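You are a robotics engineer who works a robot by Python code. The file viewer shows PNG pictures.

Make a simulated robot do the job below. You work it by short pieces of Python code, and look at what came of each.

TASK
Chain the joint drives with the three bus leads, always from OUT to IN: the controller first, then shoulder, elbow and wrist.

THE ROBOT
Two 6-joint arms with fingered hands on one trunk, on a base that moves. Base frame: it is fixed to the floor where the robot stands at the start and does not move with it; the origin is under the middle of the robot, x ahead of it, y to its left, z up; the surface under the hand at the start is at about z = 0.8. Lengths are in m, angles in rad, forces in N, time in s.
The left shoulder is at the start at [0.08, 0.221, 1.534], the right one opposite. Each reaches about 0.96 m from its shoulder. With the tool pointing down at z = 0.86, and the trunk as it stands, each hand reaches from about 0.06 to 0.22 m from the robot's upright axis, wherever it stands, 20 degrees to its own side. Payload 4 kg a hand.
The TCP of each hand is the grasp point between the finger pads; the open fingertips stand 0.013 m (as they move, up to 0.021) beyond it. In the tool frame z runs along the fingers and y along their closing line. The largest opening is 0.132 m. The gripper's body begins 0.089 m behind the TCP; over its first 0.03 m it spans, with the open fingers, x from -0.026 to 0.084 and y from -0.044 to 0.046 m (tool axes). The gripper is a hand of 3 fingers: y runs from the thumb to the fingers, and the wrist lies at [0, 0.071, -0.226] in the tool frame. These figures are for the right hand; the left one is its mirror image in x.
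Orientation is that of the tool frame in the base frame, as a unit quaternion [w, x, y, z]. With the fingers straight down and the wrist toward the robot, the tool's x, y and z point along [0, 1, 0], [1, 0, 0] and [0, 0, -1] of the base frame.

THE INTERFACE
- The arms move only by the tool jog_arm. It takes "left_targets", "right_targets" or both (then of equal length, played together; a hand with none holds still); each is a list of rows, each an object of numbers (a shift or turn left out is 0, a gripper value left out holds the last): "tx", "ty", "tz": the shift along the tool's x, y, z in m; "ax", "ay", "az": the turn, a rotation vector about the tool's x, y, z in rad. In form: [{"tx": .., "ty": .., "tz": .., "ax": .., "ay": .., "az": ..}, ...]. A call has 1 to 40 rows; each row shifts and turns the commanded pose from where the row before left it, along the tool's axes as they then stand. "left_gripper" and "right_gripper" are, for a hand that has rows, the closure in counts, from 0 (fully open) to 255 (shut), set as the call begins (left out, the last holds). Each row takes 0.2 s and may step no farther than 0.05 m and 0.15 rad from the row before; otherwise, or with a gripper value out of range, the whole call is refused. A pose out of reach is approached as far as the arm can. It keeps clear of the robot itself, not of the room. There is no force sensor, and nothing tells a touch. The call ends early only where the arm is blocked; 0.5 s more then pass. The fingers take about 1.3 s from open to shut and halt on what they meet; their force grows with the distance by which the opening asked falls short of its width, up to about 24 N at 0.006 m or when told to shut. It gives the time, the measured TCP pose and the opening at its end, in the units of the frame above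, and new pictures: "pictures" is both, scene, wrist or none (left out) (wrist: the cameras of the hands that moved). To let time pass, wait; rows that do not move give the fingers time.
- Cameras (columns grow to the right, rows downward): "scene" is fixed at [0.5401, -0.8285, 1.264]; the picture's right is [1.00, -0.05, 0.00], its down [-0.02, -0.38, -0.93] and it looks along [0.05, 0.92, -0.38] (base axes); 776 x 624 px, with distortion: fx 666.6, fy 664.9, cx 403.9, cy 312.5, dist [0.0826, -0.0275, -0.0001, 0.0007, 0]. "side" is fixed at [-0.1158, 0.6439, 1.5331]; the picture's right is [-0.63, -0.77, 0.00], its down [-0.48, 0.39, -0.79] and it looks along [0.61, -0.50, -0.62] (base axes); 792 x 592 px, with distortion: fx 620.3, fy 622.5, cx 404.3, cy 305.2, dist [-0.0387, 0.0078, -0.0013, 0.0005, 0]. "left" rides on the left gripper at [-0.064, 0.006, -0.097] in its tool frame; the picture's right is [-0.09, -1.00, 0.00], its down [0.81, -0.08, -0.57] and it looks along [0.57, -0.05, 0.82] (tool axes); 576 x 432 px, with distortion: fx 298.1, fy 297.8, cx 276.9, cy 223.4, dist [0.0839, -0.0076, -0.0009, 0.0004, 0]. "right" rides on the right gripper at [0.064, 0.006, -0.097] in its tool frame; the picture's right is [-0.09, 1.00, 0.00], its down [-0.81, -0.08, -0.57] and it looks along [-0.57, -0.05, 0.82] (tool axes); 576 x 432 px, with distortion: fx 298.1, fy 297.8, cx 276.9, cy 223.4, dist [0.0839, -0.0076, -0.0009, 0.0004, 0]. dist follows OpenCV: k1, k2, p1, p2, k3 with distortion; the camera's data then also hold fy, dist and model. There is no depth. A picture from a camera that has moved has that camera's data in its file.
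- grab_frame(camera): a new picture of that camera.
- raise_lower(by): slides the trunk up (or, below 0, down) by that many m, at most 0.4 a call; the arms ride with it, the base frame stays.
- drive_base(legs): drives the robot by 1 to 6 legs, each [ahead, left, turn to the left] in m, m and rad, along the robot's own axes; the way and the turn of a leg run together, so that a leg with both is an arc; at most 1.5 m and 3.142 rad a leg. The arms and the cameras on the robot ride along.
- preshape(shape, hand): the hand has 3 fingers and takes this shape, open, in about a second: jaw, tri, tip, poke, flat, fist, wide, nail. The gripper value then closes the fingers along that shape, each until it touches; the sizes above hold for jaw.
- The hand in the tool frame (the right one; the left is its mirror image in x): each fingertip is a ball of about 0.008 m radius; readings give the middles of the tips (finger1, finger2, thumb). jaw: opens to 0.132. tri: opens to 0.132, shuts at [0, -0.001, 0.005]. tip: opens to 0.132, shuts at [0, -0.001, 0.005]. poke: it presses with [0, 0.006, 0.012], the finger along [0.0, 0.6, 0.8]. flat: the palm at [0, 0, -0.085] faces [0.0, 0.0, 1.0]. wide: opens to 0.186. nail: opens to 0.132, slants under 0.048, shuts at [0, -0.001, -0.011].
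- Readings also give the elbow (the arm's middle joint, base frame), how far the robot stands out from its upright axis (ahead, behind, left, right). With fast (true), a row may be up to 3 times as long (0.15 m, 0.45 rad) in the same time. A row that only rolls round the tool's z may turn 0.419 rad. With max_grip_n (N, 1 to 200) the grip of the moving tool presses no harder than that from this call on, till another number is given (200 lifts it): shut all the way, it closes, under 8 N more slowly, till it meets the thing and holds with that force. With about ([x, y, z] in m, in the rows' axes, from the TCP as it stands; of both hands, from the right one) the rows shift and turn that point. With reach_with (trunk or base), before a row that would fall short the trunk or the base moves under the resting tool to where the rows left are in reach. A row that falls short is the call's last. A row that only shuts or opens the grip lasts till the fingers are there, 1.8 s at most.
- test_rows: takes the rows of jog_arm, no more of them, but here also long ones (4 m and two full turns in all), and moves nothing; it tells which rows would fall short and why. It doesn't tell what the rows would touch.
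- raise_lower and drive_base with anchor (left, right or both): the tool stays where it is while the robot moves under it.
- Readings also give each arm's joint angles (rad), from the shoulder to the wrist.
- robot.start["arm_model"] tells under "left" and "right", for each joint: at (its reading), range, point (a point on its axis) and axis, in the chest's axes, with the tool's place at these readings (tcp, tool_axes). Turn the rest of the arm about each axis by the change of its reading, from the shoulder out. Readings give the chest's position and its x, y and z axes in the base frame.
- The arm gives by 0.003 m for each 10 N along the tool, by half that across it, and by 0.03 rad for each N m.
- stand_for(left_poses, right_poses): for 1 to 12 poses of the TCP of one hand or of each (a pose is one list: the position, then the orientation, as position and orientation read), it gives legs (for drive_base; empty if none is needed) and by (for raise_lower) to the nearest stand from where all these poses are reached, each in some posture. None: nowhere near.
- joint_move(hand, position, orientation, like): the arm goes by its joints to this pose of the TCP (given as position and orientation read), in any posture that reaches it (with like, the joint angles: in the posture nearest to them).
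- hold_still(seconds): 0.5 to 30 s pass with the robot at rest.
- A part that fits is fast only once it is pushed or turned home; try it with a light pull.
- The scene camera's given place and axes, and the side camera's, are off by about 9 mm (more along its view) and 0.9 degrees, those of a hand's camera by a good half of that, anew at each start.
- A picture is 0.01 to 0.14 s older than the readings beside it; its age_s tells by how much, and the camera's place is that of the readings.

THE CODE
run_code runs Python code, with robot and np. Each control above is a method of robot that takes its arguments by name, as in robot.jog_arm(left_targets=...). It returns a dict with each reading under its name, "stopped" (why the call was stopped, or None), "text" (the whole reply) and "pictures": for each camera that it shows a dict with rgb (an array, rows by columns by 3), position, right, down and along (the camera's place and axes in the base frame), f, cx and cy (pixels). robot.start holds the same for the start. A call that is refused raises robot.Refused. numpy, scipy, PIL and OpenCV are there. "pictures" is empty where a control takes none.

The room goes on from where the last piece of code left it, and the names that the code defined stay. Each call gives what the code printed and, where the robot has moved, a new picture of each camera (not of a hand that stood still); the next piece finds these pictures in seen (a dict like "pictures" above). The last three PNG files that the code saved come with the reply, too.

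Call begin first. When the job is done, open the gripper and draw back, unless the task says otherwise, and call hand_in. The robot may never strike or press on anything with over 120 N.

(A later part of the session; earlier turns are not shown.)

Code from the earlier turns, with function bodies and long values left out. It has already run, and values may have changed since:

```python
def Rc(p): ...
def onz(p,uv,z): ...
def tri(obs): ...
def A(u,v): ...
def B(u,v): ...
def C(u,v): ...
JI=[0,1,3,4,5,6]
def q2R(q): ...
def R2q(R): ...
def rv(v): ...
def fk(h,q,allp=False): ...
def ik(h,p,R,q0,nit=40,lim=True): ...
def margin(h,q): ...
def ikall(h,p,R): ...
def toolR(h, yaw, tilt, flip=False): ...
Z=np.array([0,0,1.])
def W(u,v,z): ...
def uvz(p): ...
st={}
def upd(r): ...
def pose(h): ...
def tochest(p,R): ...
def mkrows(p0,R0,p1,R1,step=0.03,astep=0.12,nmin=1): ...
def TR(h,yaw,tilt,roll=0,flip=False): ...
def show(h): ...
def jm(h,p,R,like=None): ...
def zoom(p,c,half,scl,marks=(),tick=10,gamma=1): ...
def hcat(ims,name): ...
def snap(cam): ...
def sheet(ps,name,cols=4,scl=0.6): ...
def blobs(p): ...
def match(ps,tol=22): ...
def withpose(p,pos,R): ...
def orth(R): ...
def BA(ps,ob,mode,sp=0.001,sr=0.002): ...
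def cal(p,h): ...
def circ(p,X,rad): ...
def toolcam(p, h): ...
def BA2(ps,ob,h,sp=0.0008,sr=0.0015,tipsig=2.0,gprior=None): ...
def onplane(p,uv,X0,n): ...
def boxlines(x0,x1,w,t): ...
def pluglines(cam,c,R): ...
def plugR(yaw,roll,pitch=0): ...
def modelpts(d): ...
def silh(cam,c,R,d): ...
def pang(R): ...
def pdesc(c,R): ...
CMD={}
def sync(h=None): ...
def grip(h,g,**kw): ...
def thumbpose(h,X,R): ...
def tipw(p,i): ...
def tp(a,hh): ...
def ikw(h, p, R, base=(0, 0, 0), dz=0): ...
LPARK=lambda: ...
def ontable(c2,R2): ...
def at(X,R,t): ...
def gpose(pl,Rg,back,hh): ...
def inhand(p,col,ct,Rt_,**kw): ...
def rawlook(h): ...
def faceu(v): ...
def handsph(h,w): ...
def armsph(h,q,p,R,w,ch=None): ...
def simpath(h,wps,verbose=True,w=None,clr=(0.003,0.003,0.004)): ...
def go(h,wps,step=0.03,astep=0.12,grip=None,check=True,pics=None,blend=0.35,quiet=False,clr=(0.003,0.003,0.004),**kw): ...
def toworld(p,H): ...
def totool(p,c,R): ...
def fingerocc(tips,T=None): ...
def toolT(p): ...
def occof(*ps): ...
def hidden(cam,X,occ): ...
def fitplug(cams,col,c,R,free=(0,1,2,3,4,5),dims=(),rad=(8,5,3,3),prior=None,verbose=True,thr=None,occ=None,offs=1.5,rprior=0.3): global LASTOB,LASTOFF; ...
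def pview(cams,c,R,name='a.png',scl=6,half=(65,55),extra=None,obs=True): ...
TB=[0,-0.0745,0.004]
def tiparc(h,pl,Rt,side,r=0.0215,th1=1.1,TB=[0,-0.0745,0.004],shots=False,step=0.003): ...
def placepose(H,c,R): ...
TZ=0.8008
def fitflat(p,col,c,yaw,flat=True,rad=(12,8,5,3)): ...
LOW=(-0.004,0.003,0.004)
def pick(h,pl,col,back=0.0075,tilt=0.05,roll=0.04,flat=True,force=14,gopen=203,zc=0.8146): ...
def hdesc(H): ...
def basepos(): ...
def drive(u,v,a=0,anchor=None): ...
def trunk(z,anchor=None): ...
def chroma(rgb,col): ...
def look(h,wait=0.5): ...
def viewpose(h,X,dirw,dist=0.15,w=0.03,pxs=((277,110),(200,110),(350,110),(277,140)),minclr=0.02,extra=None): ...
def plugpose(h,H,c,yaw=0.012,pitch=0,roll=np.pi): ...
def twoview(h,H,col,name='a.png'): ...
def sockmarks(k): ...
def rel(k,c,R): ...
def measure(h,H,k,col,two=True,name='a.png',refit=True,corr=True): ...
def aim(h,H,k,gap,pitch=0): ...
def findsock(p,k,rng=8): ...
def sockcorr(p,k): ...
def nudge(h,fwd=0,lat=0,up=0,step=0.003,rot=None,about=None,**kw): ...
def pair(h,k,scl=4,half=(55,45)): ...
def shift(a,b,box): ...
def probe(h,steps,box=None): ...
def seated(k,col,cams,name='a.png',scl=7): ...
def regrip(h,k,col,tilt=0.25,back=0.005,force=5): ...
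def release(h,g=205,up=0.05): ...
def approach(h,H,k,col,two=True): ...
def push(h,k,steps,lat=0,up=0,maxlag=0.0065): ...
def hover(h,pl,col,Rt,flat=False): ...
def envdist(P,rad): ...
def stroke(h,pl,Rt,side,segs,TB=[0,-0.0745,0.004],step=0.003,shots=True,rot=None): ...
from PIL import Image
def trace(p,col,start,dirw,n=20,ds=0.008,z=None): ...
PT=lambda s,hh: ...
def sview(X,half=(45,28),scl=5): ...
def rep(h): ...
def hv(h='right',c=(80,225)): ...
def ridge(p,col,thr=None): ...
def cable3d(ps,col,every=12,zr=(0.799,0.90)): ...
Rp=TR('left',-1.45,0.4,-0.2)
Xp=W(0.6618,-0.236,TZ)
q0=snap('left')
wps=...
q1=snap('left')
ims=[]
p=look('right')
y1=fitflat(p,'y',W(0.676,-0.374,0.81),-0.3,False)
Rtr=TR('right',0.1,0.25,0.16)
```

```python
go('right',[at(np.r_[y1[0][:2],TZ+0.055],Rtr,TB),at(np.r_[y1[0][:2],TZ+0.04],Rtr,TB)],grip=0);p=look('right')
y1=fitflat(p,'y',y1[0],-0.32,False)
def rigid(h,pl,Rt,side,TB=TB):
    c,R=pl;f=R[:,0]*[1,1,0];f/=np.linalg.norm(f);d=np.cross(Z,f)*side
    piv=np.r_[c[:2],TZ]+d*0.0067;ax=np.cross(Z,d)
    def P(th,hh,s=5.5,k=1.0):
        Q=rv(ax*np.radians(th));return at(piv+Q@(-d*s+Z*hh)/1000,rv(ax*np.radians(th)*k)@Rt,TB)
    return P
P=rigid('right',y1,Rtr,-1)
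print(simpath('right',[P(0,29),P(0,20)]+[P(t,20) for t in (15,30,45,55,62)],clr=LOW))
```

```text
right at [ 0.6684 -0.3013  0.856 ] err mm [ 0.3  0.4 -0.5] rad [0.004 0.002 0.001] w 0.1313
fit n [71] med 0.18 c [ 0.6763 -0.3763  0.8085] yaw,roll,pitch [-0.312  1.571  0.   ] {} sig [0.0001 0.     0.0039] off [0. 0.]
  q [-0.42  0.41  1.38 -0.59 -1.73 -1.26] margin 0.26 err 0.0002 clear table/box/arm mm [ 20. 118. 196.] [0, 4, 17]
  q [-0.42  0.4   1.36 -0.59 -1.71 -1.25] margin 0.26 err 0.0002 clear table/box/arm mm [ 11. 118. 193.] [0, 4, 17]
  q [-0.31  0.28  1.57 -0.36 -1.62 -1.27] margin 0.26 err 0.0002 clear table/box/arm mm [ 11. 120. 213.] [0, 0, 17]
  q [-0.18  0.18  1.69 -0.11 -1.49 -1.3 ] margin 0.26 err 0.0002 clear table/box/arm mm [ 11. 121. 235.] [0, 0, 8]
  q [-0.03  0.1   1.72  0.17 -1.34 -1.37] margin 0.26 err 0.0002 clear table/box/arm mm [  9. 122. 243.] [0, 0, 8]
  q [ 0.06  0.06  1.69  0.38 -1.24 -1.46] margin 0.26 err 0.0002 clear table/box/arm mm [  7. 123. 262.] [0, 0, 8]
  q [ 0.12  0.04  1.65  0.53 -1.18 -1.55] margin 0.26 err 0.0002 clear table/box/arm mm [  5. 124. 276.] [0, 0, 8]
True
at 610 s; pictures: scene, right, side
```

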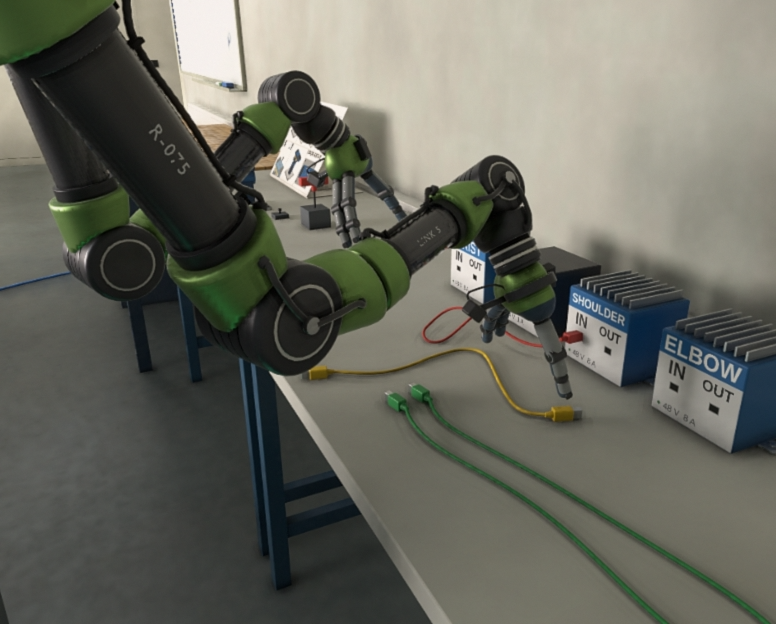

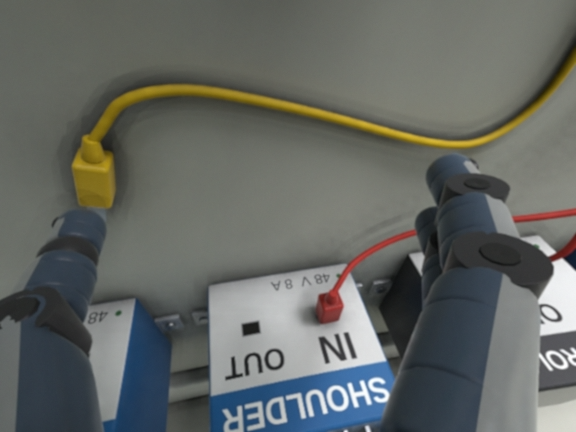

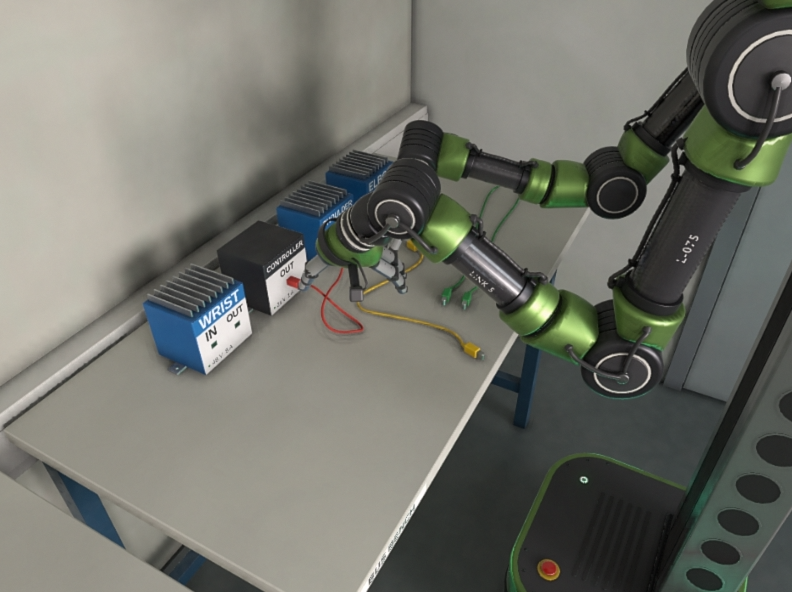

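```python
def turn(h,P,a,b,hh,s=5.5,dth=3.0):
    n=int(np.ceil(abs(b-a)/dth));go(h,[P(t,hh,s) for t in np.linspace(a,b,n+1)[1:]],step=0.02,astep=0.12,blend=0,check=False,quiet=True)
def tv(h='right'): return zoom(snap(h),(90,205) if h=='right' else (455,205),(60,60),4,gamma=0.75)
go('right',P(0,27),quiet=True,step=0.006);go('right',P(0,19.8),step=0.003,blend=0,clr=LOW);ims=[tv()]
for a,b in ((0,15),(15,30),(30,42),(42,52)):
    turn('right',P,a,b,19.8);rep('right');ims.append(tv())
sheet(ims,'a.png',3,1)
```

```text
right at [ 0.6678 -0.3054  0.8389] err mm [ 0.2 -0.4  2.6] rad [-0.009 -0.002  0.   ] w 0.1314
thumb [ 0.6749 -0.3836  0.8235] h 22.7 lag [-0.1  0.1 -1.7] defl [-0.013 -0.004  0.001] [-0.0001 -0.0752  0.0043]
thumb [ 0.6736 -0.3886  0.8226] h 21.8 lag [-0.6 -0.3 -2.5] defl [-0.005 -0.007  0.003] [ 0.0005 -0.0759  0.004 ]
thumb [ 0.6718 -0.3901  0.8191] h 18.3 lag [ 0.1 -1.6  0.7] defl [-0.003 -0.007  0.002] [-0.0001 -0.0743  0.0037]
thumb [ 0.6705 -0.3955  0.8162] h 15.4 lag [0.1 0.8 1.6] defl [-0.002 -0.004 -0.002] [-0.0001 -0.0743  0.0037]
at 619 s; pictures: scene, right, side, a.png
```

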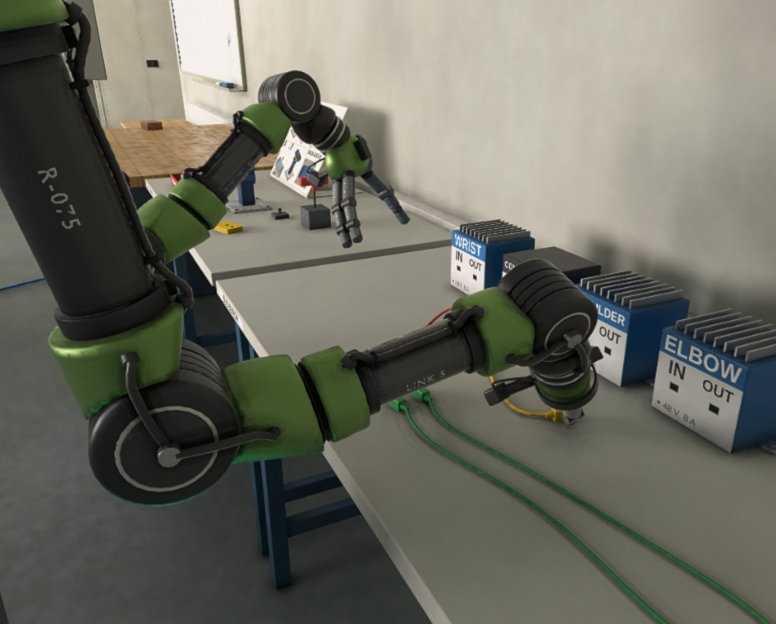

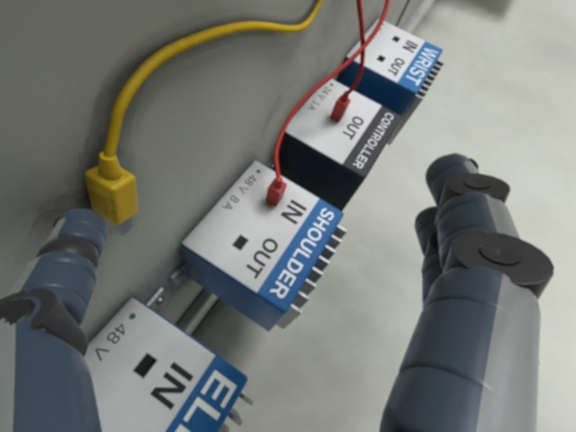

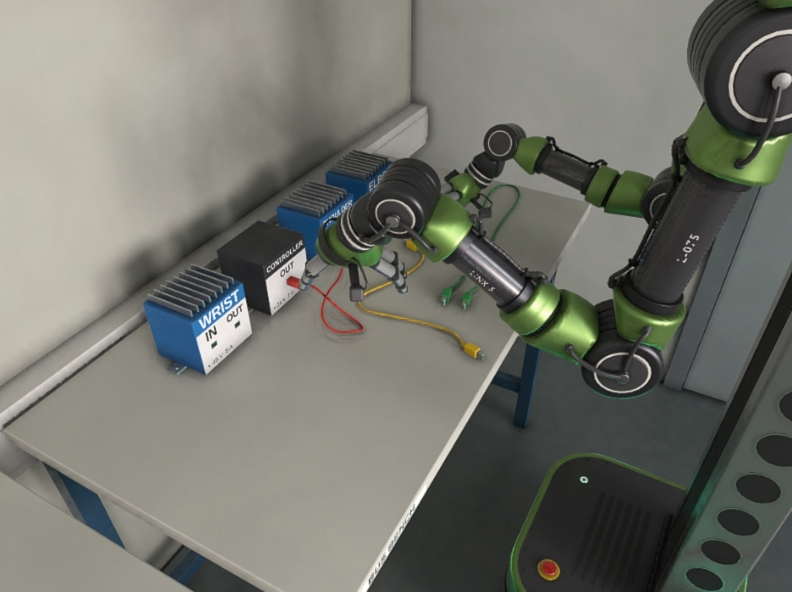

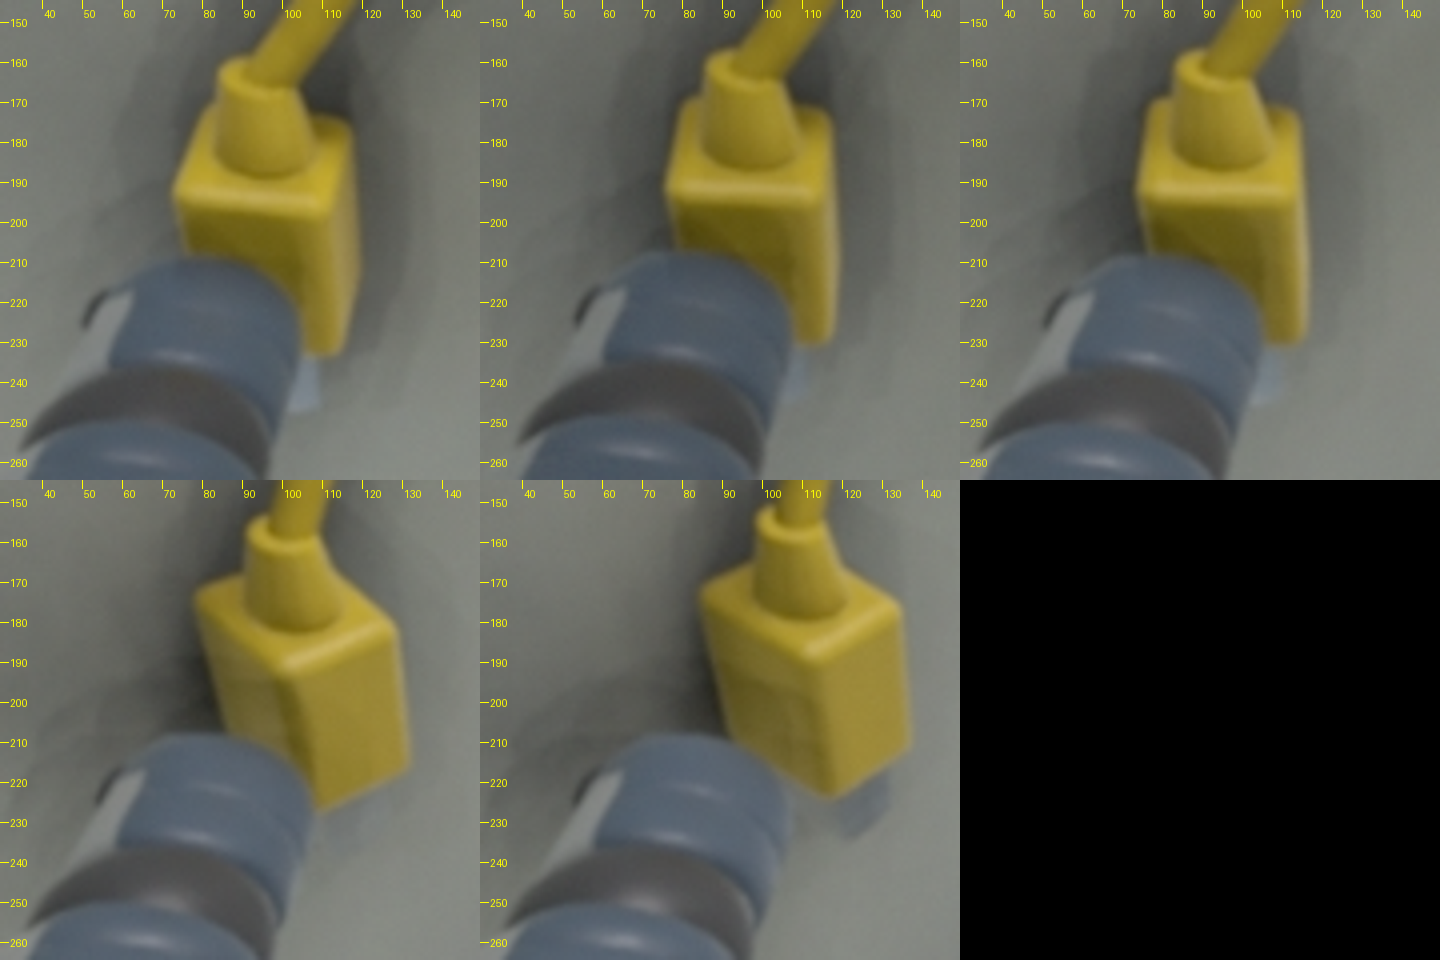

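```python
go('right',[P(52,30),(P(52,30)[0]+Z*0.03,P(52,30)[1])],step=0.01,quiet=True,clr=LOW)
go('right',(W(0.668,-0.375,0.85),TR('right',-0.1,0.15,0.1)),quiet=True)
p=look('right')
a=fitflat(p,'y',y1[0],-0.32,False);pview([p],*a,'a.png',half=(40,45));b=fitflat(p,'y',y1[0],-0.32,True);pview([p],*b,'b.png',half=(40,45))
```

```text
fit n [65] med 0.13 c [ 0.6778 -0.3745  0.8085] yaw,roll,pitch [-0.254  1.571  0.   ] {} sig [0.0001 0.0001 0.0045] off [0. 0.]
fit n [66] med 1.13 c [ 0.6795 -0.3744  0.8075] yaw,roll,pitch [-0.223  3.142  0.   ] {} sig [0.0001 0.0001 0.0085] off [0. 0.]
at 624 s; pictures: scene, right, side, a.png, b.png
```

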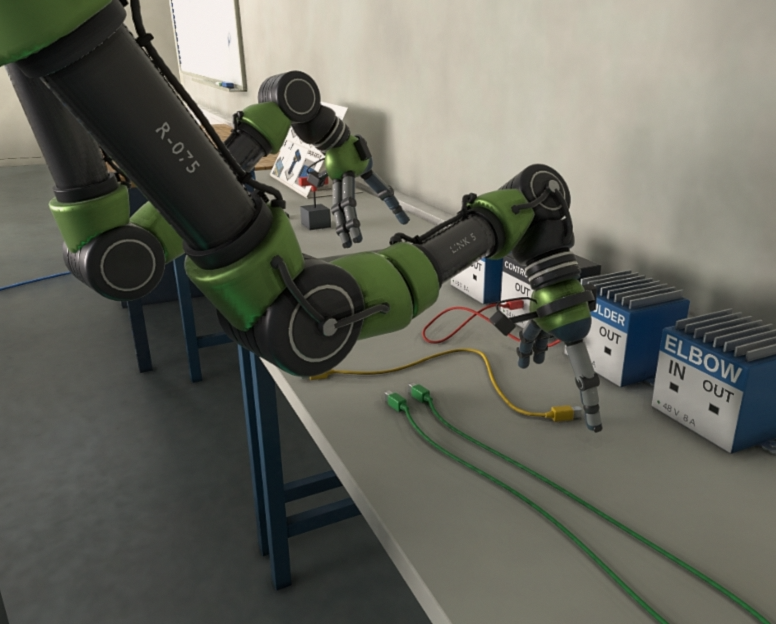

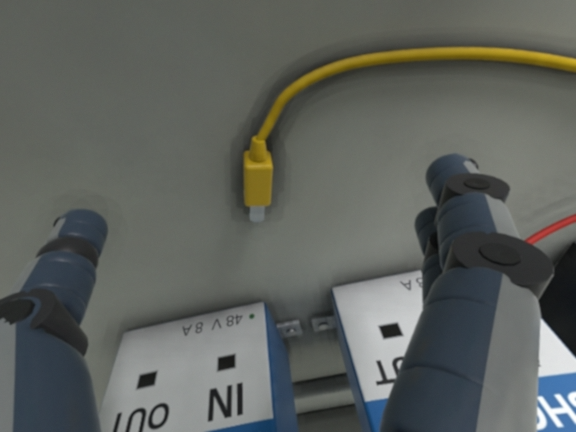

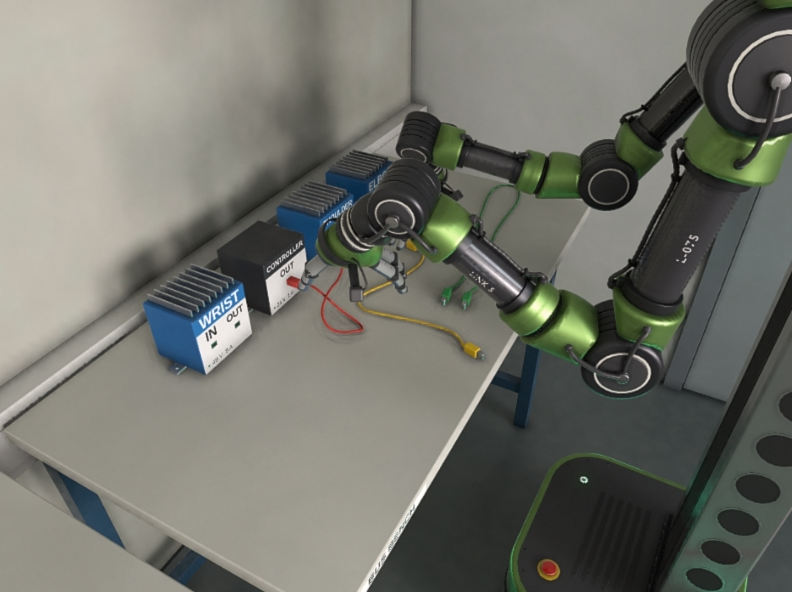

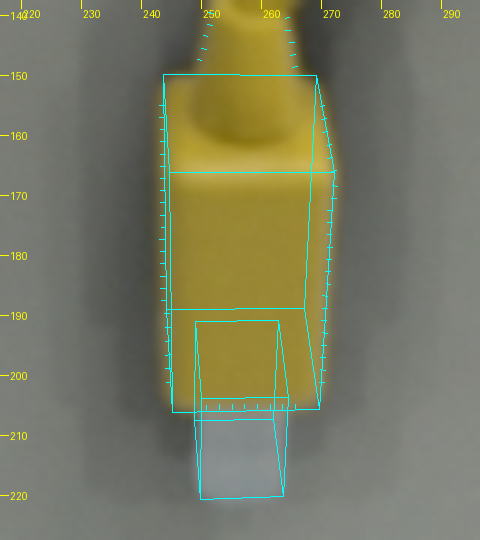

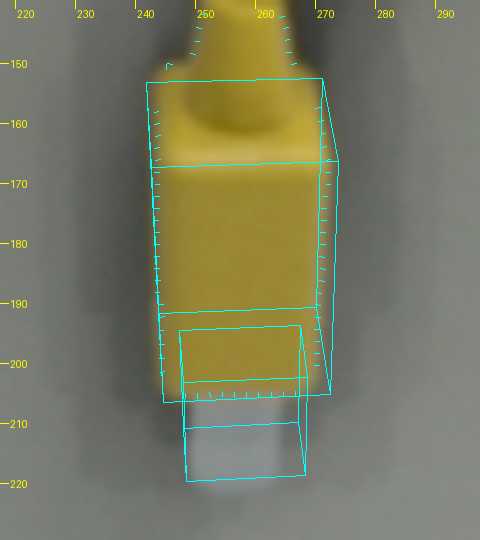

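```python
y1=a
MP=[0,0.0005,0.0042]
def flipP(h,pl,pre=0.25,tilt=0.08,back=0.001):
    sg=1 if h=='right' else -1
    c,R=pl;yaw=pang(R)[0];f=R[:,0]*[1,1,0];f/=np.linalg.norm(f);d=-sg*np.cross(Z,f)   # toward the thumb
    piv=np.r_[c[:2],TZ]+d*0.0067-f*back;ax=np.cross(Z,d);Rt=TR(h,yaw,tilt,-sg*pre)
    def P(th,dx=0,dz=0,un=0,m=(-7.9,15.6)):
        Q=rv(ax*np.radians(th));return at(piv+(Q@(d*m[0]+Z*m[1])+d*dx+Z*dz)/1000,rv(ax*np.radians(th-un))@Rt,MP)
    return P
P=flipP('right',y1)
wps=[P(0,0,25),P(0)]+[P(t) for t in (15,30,45,54)]
w0=st['right_grip_width'];st['right_grip_width']=0.012
print(simpath('right',wps,clr=LOW));st['right_grip_width']=w0
```

```text
q [-0.41  0.7   0.8  -0.84 -1.99 -1.06] margin 0.01 err 0.0001 clear table/box/arm mm [ 26.  87. 205.] [8, 6, 17]
  q [-0.41  0.73  0.68 -0.81 -1.93 -0.98] margin 0.01 err 0.0001 clear table/box/arm mm [  1.  87. 200.] [8, 6, 17]
  q [-0.32  0.56  1.06 -0.64 -1.91 -1.1 ] margin 0.01 err 0.0001 clear table/box/arm mm [  3.  88. 214.] [8, 6, 17]
  q [-0.22  0.45  1.26 -0.42 -1.84 -1.15] margin 0.01 err 0.0001 clear table/box/arm mm [  4.  92. 261.] [0, 6, 17]
  q [-0.1   0.37  1.36 -0.18 -1.74 -1.2 ] margin 0.01 err 0.0001 clear table/box/arm mm [ -0.  99. 313.] [0, 6, 17]
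  q [-0.03  0.34  1.38 -0.02 -1.66 -1.24] margin 0.01 err 0.0001 clear table/box/arm mm [ -3. 105. 332.] [0, 5, 18]
True
at 624 s; pictures: none, as the robot has not moved
```

```python
for bv in (-0.264,-0.2,-0.13):
  for cz in (1.335,1.365):
    print(bv,cz,[[np.round(q[JI],2) for q in ikw('right',*P(t),base=(0.06,bv,0),dz=cz-1.533)][:1] for t in (0,54)])
print(st['chest position'],basepos())
```

```text
-0.264 1.335 [[], [array([-0.02,  0.31,  1.51, -0.02, -1.76, -1.25])]]
-0.264 1.365 [[array([-0.41,  0.67,  0.78, -0.82, -1.96, -1.02])], [array([-0.02,  0.3 ,  1.43, -0.02, -1.68, -1.24])]]
-0.2 1.335 [[array([-0.31,  0.56,  1.06, -0.91, -1.99, -1.23])], [array([ 0.11,  0.32,  1.5 , -0.02, -1.76, -1.37])]]
-0.2 1.365 [[array([-0.31,  0.58,  0.95, -0.88, -1.93, -1.15])], [array([ 0.11,  0.31,  1.42, -0.02, -1.67, -1.37])]]
-0.13 1.335 [[array([-0.19,  0.51,  1.15, -0.94, -1.92, -1.34])], [array([ 0.24,  0.35,  1.45, -0.01, -1.74, -1.51])]]
-0.13 1.365 [[array([-0.19,  0.51,  1.06, -0.92, -1.87, -1.26])], [array([ 0.24,  0.34,  1.37, -0.01, -1.65, -1.51])]]
[0.1532, -0.2243, 1.3652] [ 0.0583 -0.2643 -0.004 ]
at 624 s; pictures: none, as the robot has not moved
```

```python
go('right',(W(0.66,-0.42,0.90),TR('right',0.1,0.3,0.1)),quiet=True)
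drive(0.06,-0.13)
go('right',[(W(0.672,-0.372,0.88),TR('right',-0.1,0.2,-0.1)),P(0,0,22)],grip=195);p=look('right')
y1=fitflat(p,'y',y1[0],pang(y1[1])[0],False);pview([p],*y1)
Tp,TRr=toolT(p);print('corr',uvz(CMD['right'][0]-Tp))
```

```text
base [ 0.0526 -0.1288 -0.003 ] chest z 1.3644
right at [ 0.6778 -0.3752  0.8436] err mm [ 0.9 -2.8  1. ] rad [-0.001  0.005 -0.003] w 0.0331
fit n [66] med 0.18 c [ 0.6756 -0.3754  0.8085] yaw,roll,pitch [-0.25   1.571  0.   ] {} sig [0.0001 0.0001 0.0048] off [0. 0.]
corr [-0.0001  0.0026  0.0017]
at 629 s; pictures: scene, right, left, side, a.png
```

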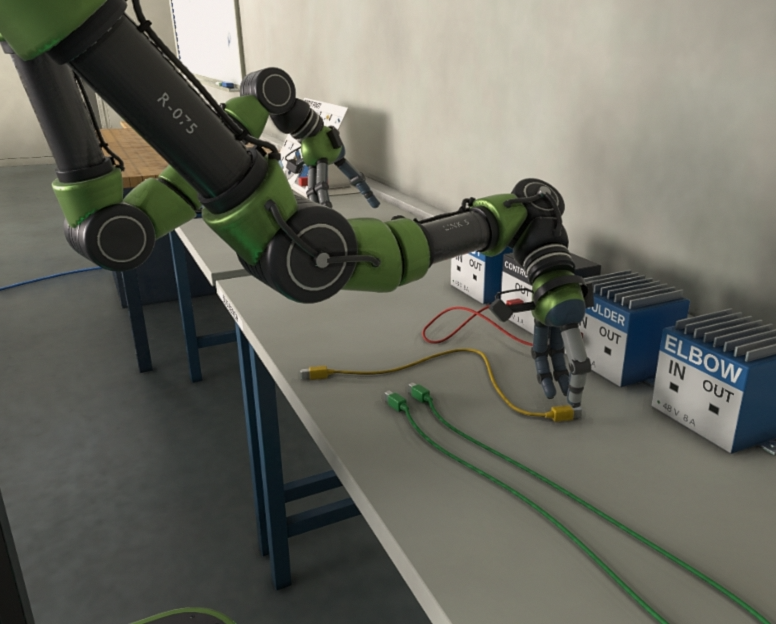

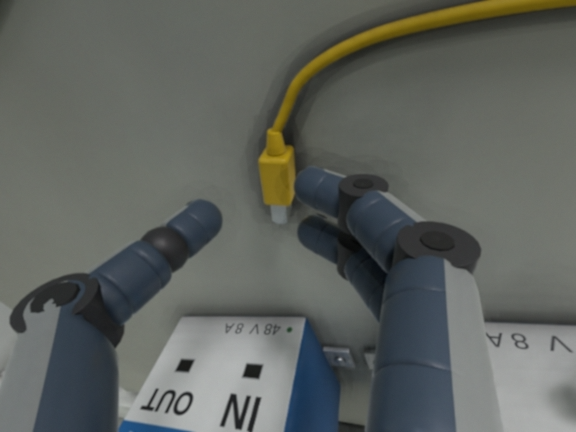

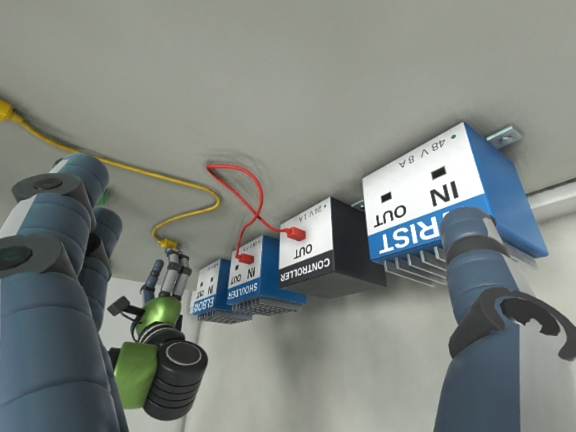

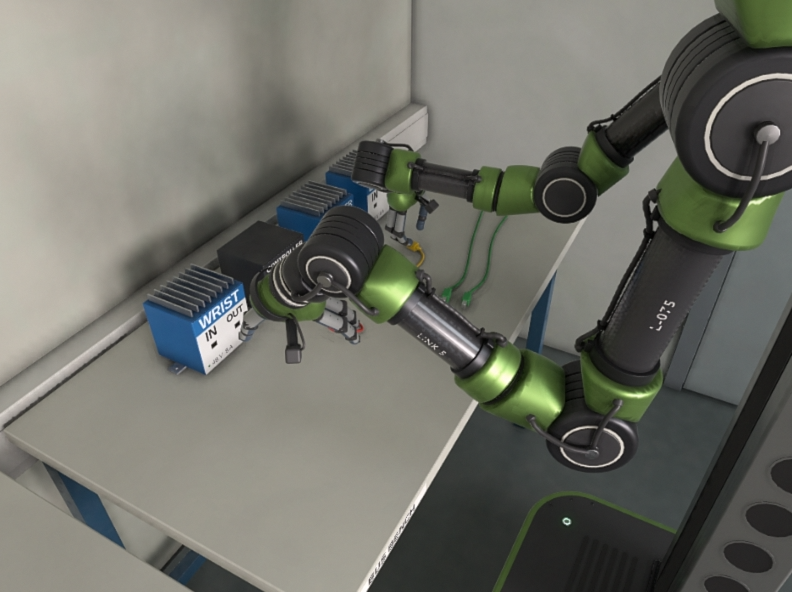

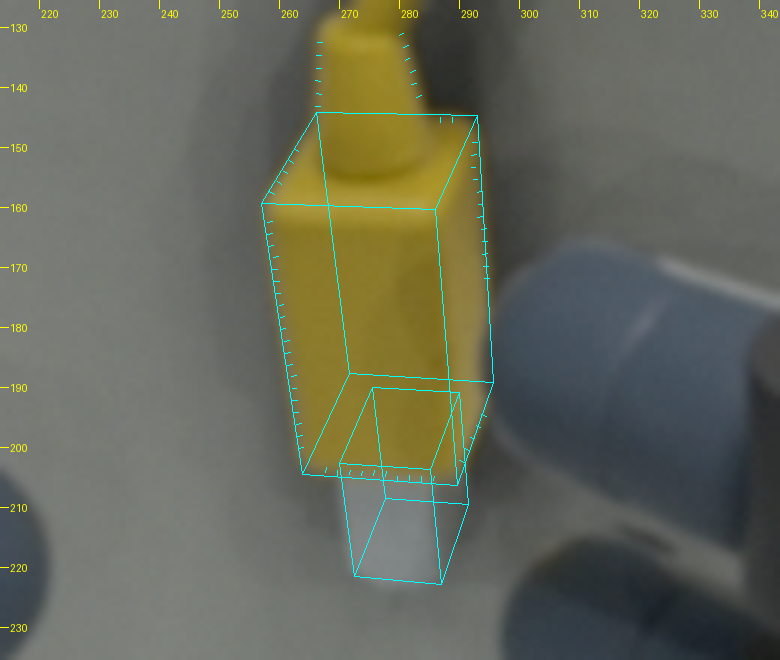

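```python
P=flipP('right',y1)
def cv_(h='right'): return zoom(snap(h),(262,215) if h=='right' else (281,215),(60,65),4,gamma=0.75)
go('right',P(0,0,10),grip=212,step=0.005,quiet=True,blend=0.5);p=look('right',0.8)
yb=fitflat(p,'y',y1[0],pang(y1[1])[0],False,rad=(5,3));Tp,TRr=toolT(p);corr=CMD['right'][0]-Tp;print('corr',uvz(corr))
corr[2]=0;P=flipP('right',(yb[0]+0.6*corr,yb[1]))
go('right',P(0),step=0.003,clr=LOW,blend=0);ims=[cv_()]
grip('right',255,max_grip_n=5);upd(robot.hold_still(seconds=0.6));print(st['right_fingertips']);ims.append(cv_())
for a,b in ((0,18),(18,36),(36,52)):
    go('right',[P(t) for t in np.linspace(a,b,6)[1:]],blend=0,check=False);ims.append(cv_())
sheet(ims,'a.png',3,1)
```

```text
fit n [57] med 0.26 c [ 0.6769 -0.374   0.8085] yaw,roll,pitch [-0.254  1.571  0.   ] {} sig [0.0001 0.0001 0.0049] off [0. 0.]
corr [-0.0001  0.0001 -0.0003]
right at [ 0.6771 -0.3731  0.8206] err mm [ 1.1 -1.2  0. ] rad [-0.     0.003 -0.001] w 0.0207
grip 255 w 0.0096 [[0.0122, 0.012, 0.0056], [-0.0115, 0.0129, 0.0048], [-0.0003, -0.0137, 0.0035]]
[[0.0122, 0.012, 0.0056], [-0.0115, 0.0129, 0.0048], [-0.0003, -0.0137, 0.0035]]
right at [ 0.6744 -0.3788  0.822 ] err mm [-0.  -0.6 -0.2] rad [-0.001 -0.005  0.003] w 0.0092
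right at [ 0.6712 -0.3855  0.8219] err mm [-1.4 -0.8  0.1] rad [ 0.003 -0.002  0.004] w 0.0093
right at [ 0.6718 -0.3897  0.8205] err mm [0.5 0.4 0.9] rad [-0.001 -0.006 -0.   ] w 0.0091
at 639 s; pictures: scene, right, side, a.png
```

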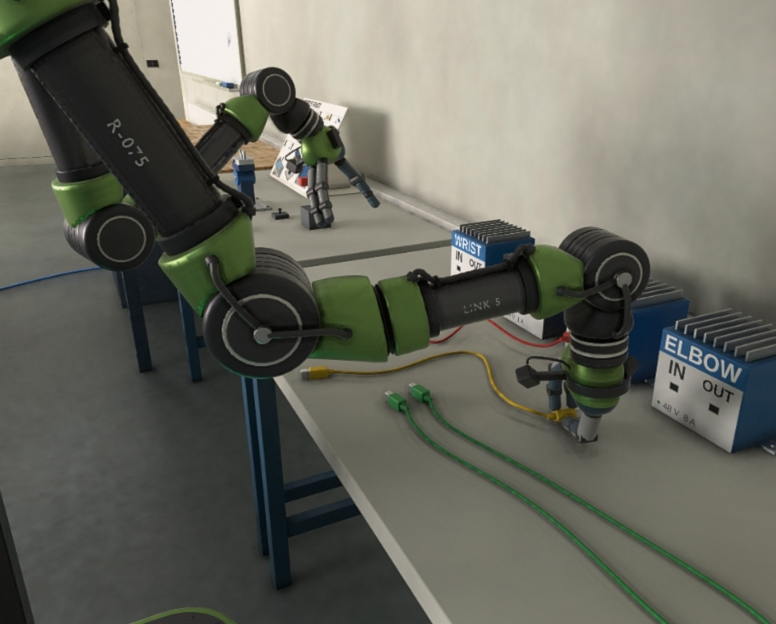

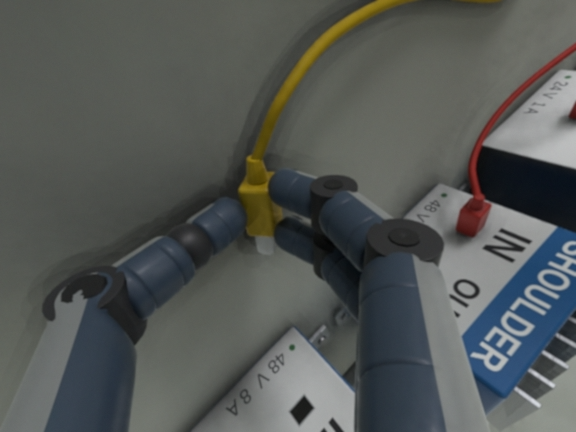

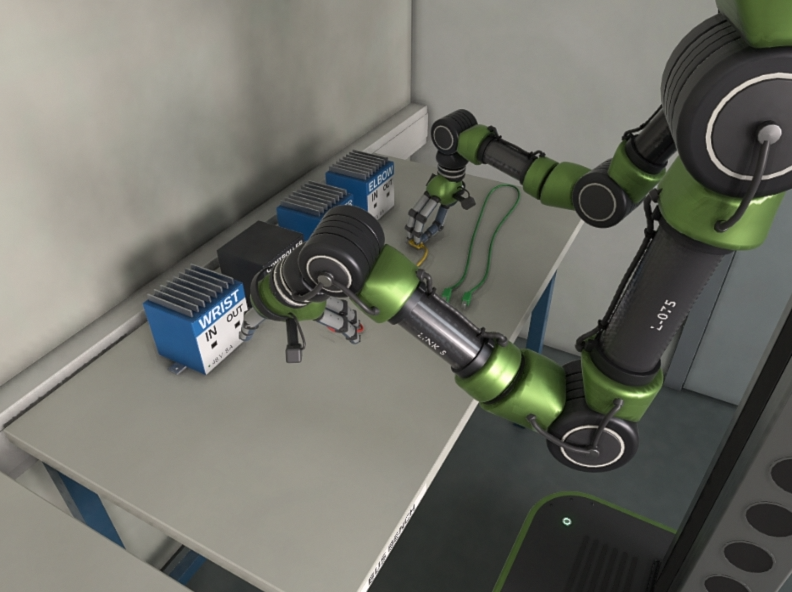

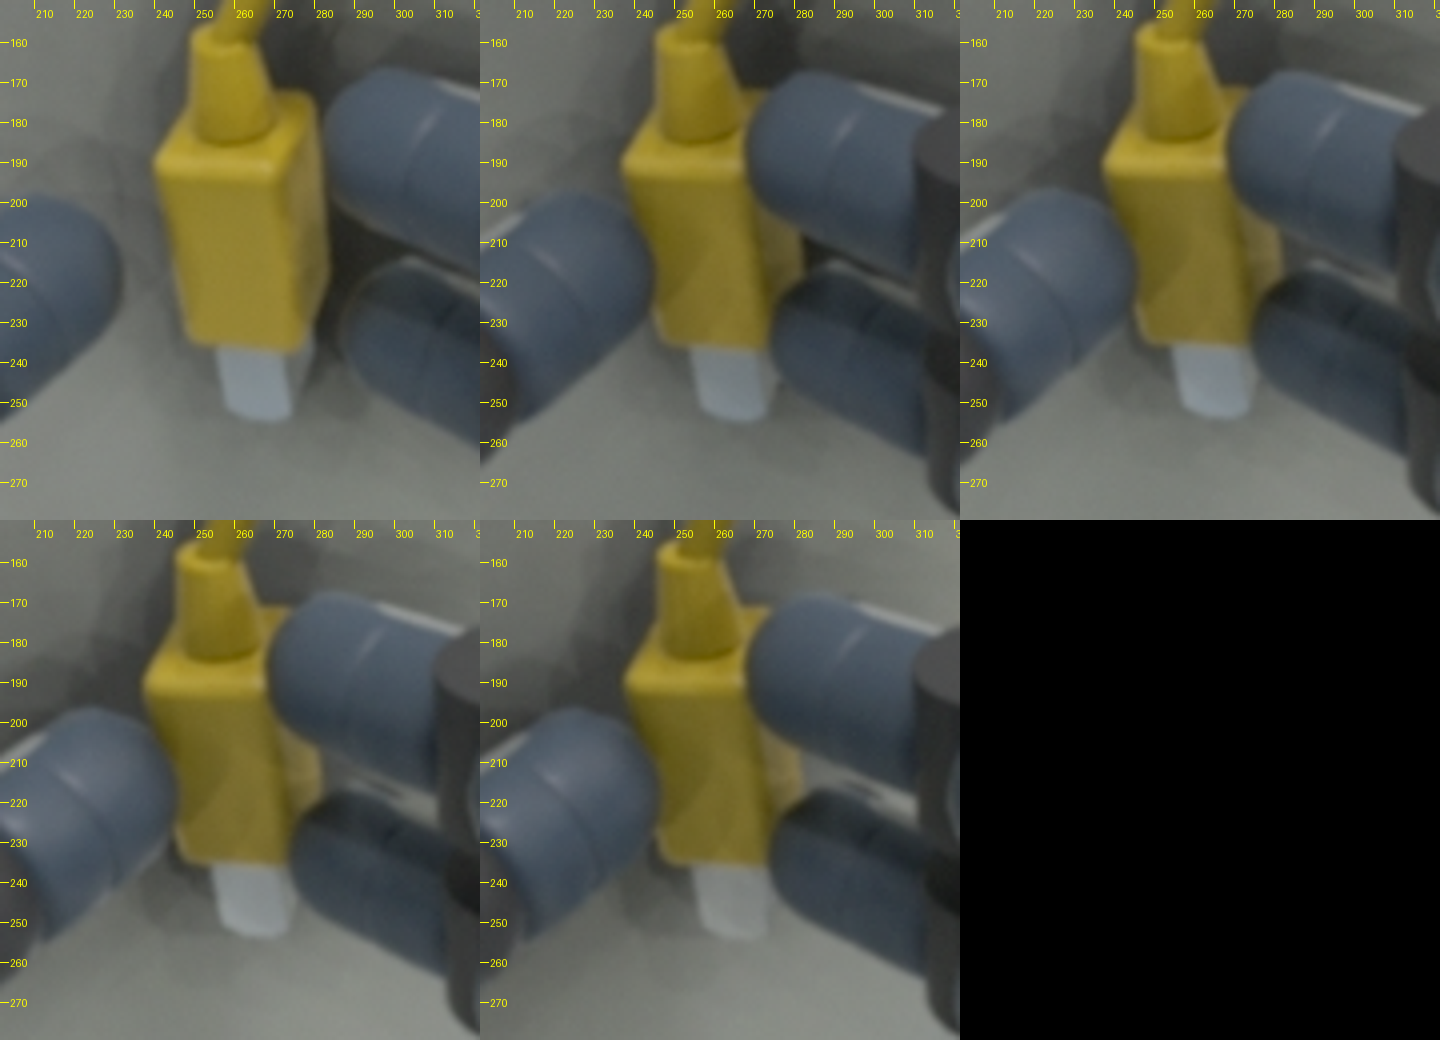

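```python
go('right',[P(55,0,0.7),P(58,0,1.5)],blend=0,check=False);ims=[cv_()]
grip('right',228);ims.append(cv_())
print(np.round([uvz(pose('right')[0]+pose('right')[1]@np.array(t)) for t in st['right_fingertips']],4))
sheet(ims,'a.png',3,1)
```

```text
right at [ 0.6706 -0.393   0.8213] err mm [-0.2 -1.   1.4] rad [-0.    -0.005  0.   ] w 0.0097
grip 228 w 0.0133 [[0.0118, 0.0156, 0.0061], [-0.0115, 0.016, 0.0063], [0.0005, -0.0131, 0.0029]]
[[ 0.6639 -0.3741  0.8267]
 [ 0.6861 -0.3808  0.8283]
 [ 0.6687 -0.3997  0.8099]]
at 641 s; pictures: scene, right, side, a.png
```

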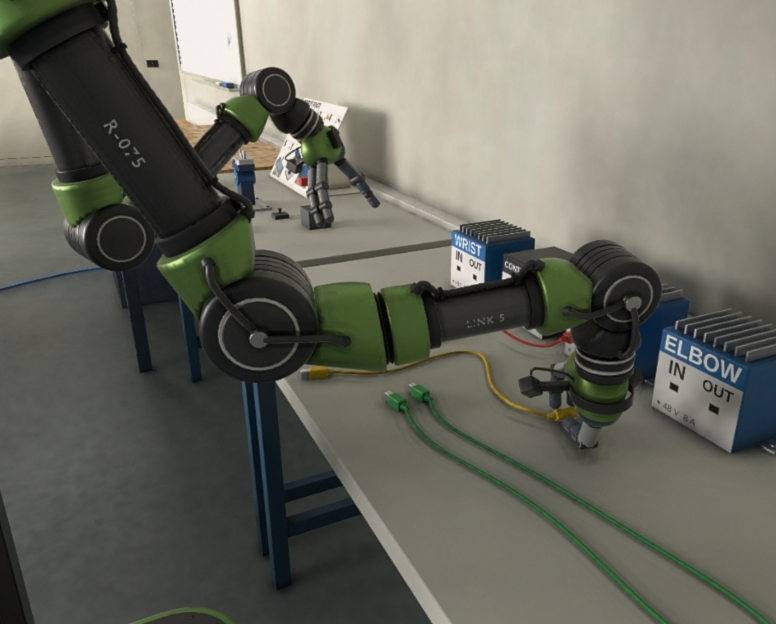

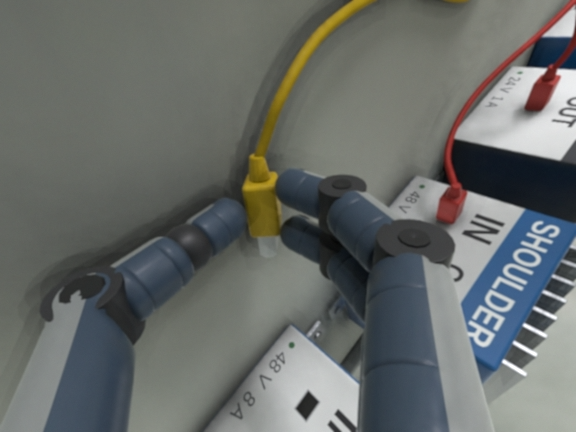

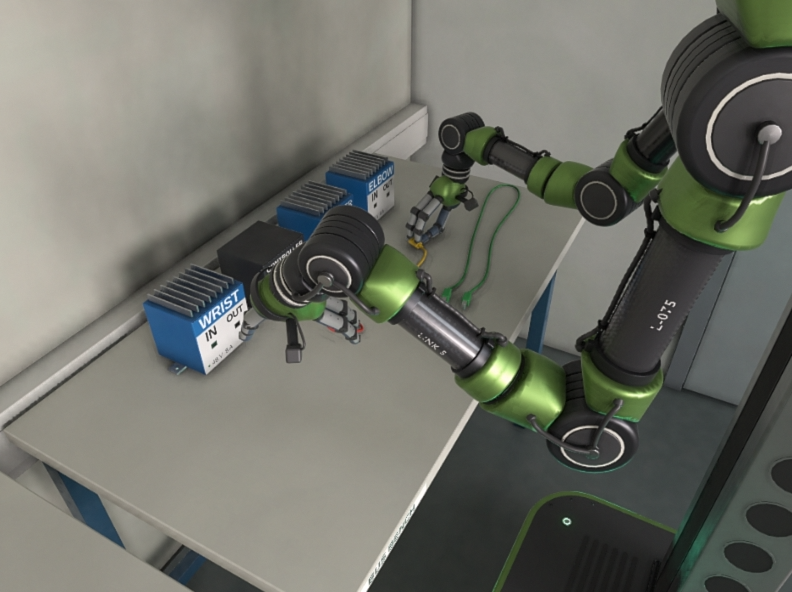

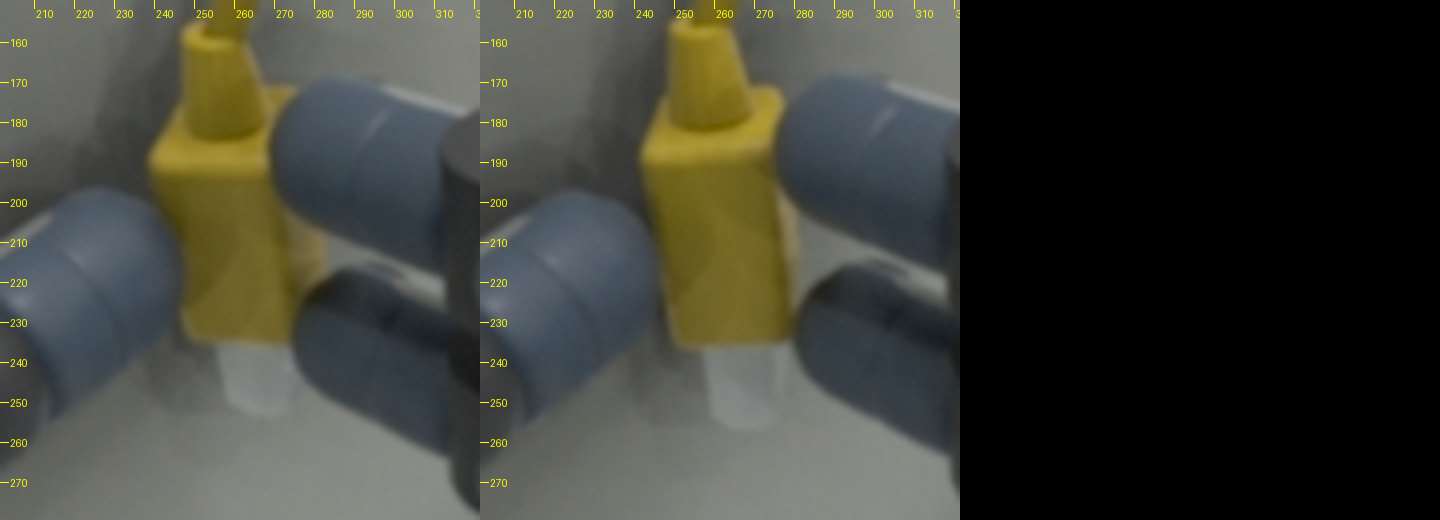

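```python
def sweepP(h,pl):
    sg=1 if h=='right' else -1
    c,R=pl;f=R[:,0]*[1,1,0];f/=np.linalg.norm(f);d=-sg*np.cross(Z,f);ax=np.cross(Z,d)
    p0,R0=CMD[h];tp_=np.array(st[h+'_fingertips']);Fm=tp_[:2].mean(0);X0=p0+R0@Fm
    piv=np.r_[c[:2],TZ]+d*0.0067;print('fingers rel piv',np.round([(X0-piv)@d*1000,(X0[2]-TZ)*1000],1))
    return lambda dx,dz,un:at(X0+(d*dx+Z*dz)/1000,rv(-ax*np.radians(un))@R0,Fm)
S=sweepP('right',yb);ims=[]
for a in ((3,-0.5,3),(6,-2,7),(9,-3.5,11),(11,-5,15)):
    go('right',S(*a),step=0.0015,astep=0.03,blend=0,check=False);ims.append(cv_())
sheet(ims,'a.png',4,1)
```

```text
fingers rel piv [-3.4 25.6]
right at [ 0.6696 -0.3949  0.8222] err mm [-0.4  0.3  1.9] rad [ 0.006 -0.007  0.001] w 0.0133
right at [ 0.6694 -0.3988  0.822 ] err mm [ 0.3 -0.4  2.1] rad [ 0.008 -0.002  0.003] w 0.0147
right at [ 0.6675 -0.4014  0.8214] err mm [-0.8  0.2  1.8] rad [ 0.001 -0.008  0.   ] w 0.0117
right at [ 0.6663 -0.4022  0.8209] err mm [-1.4  1.5  1.7] rad [ 0.002 -0.003  0.002] w 0.0153
at 645 s; pictures: scene, right, side, a.png
```

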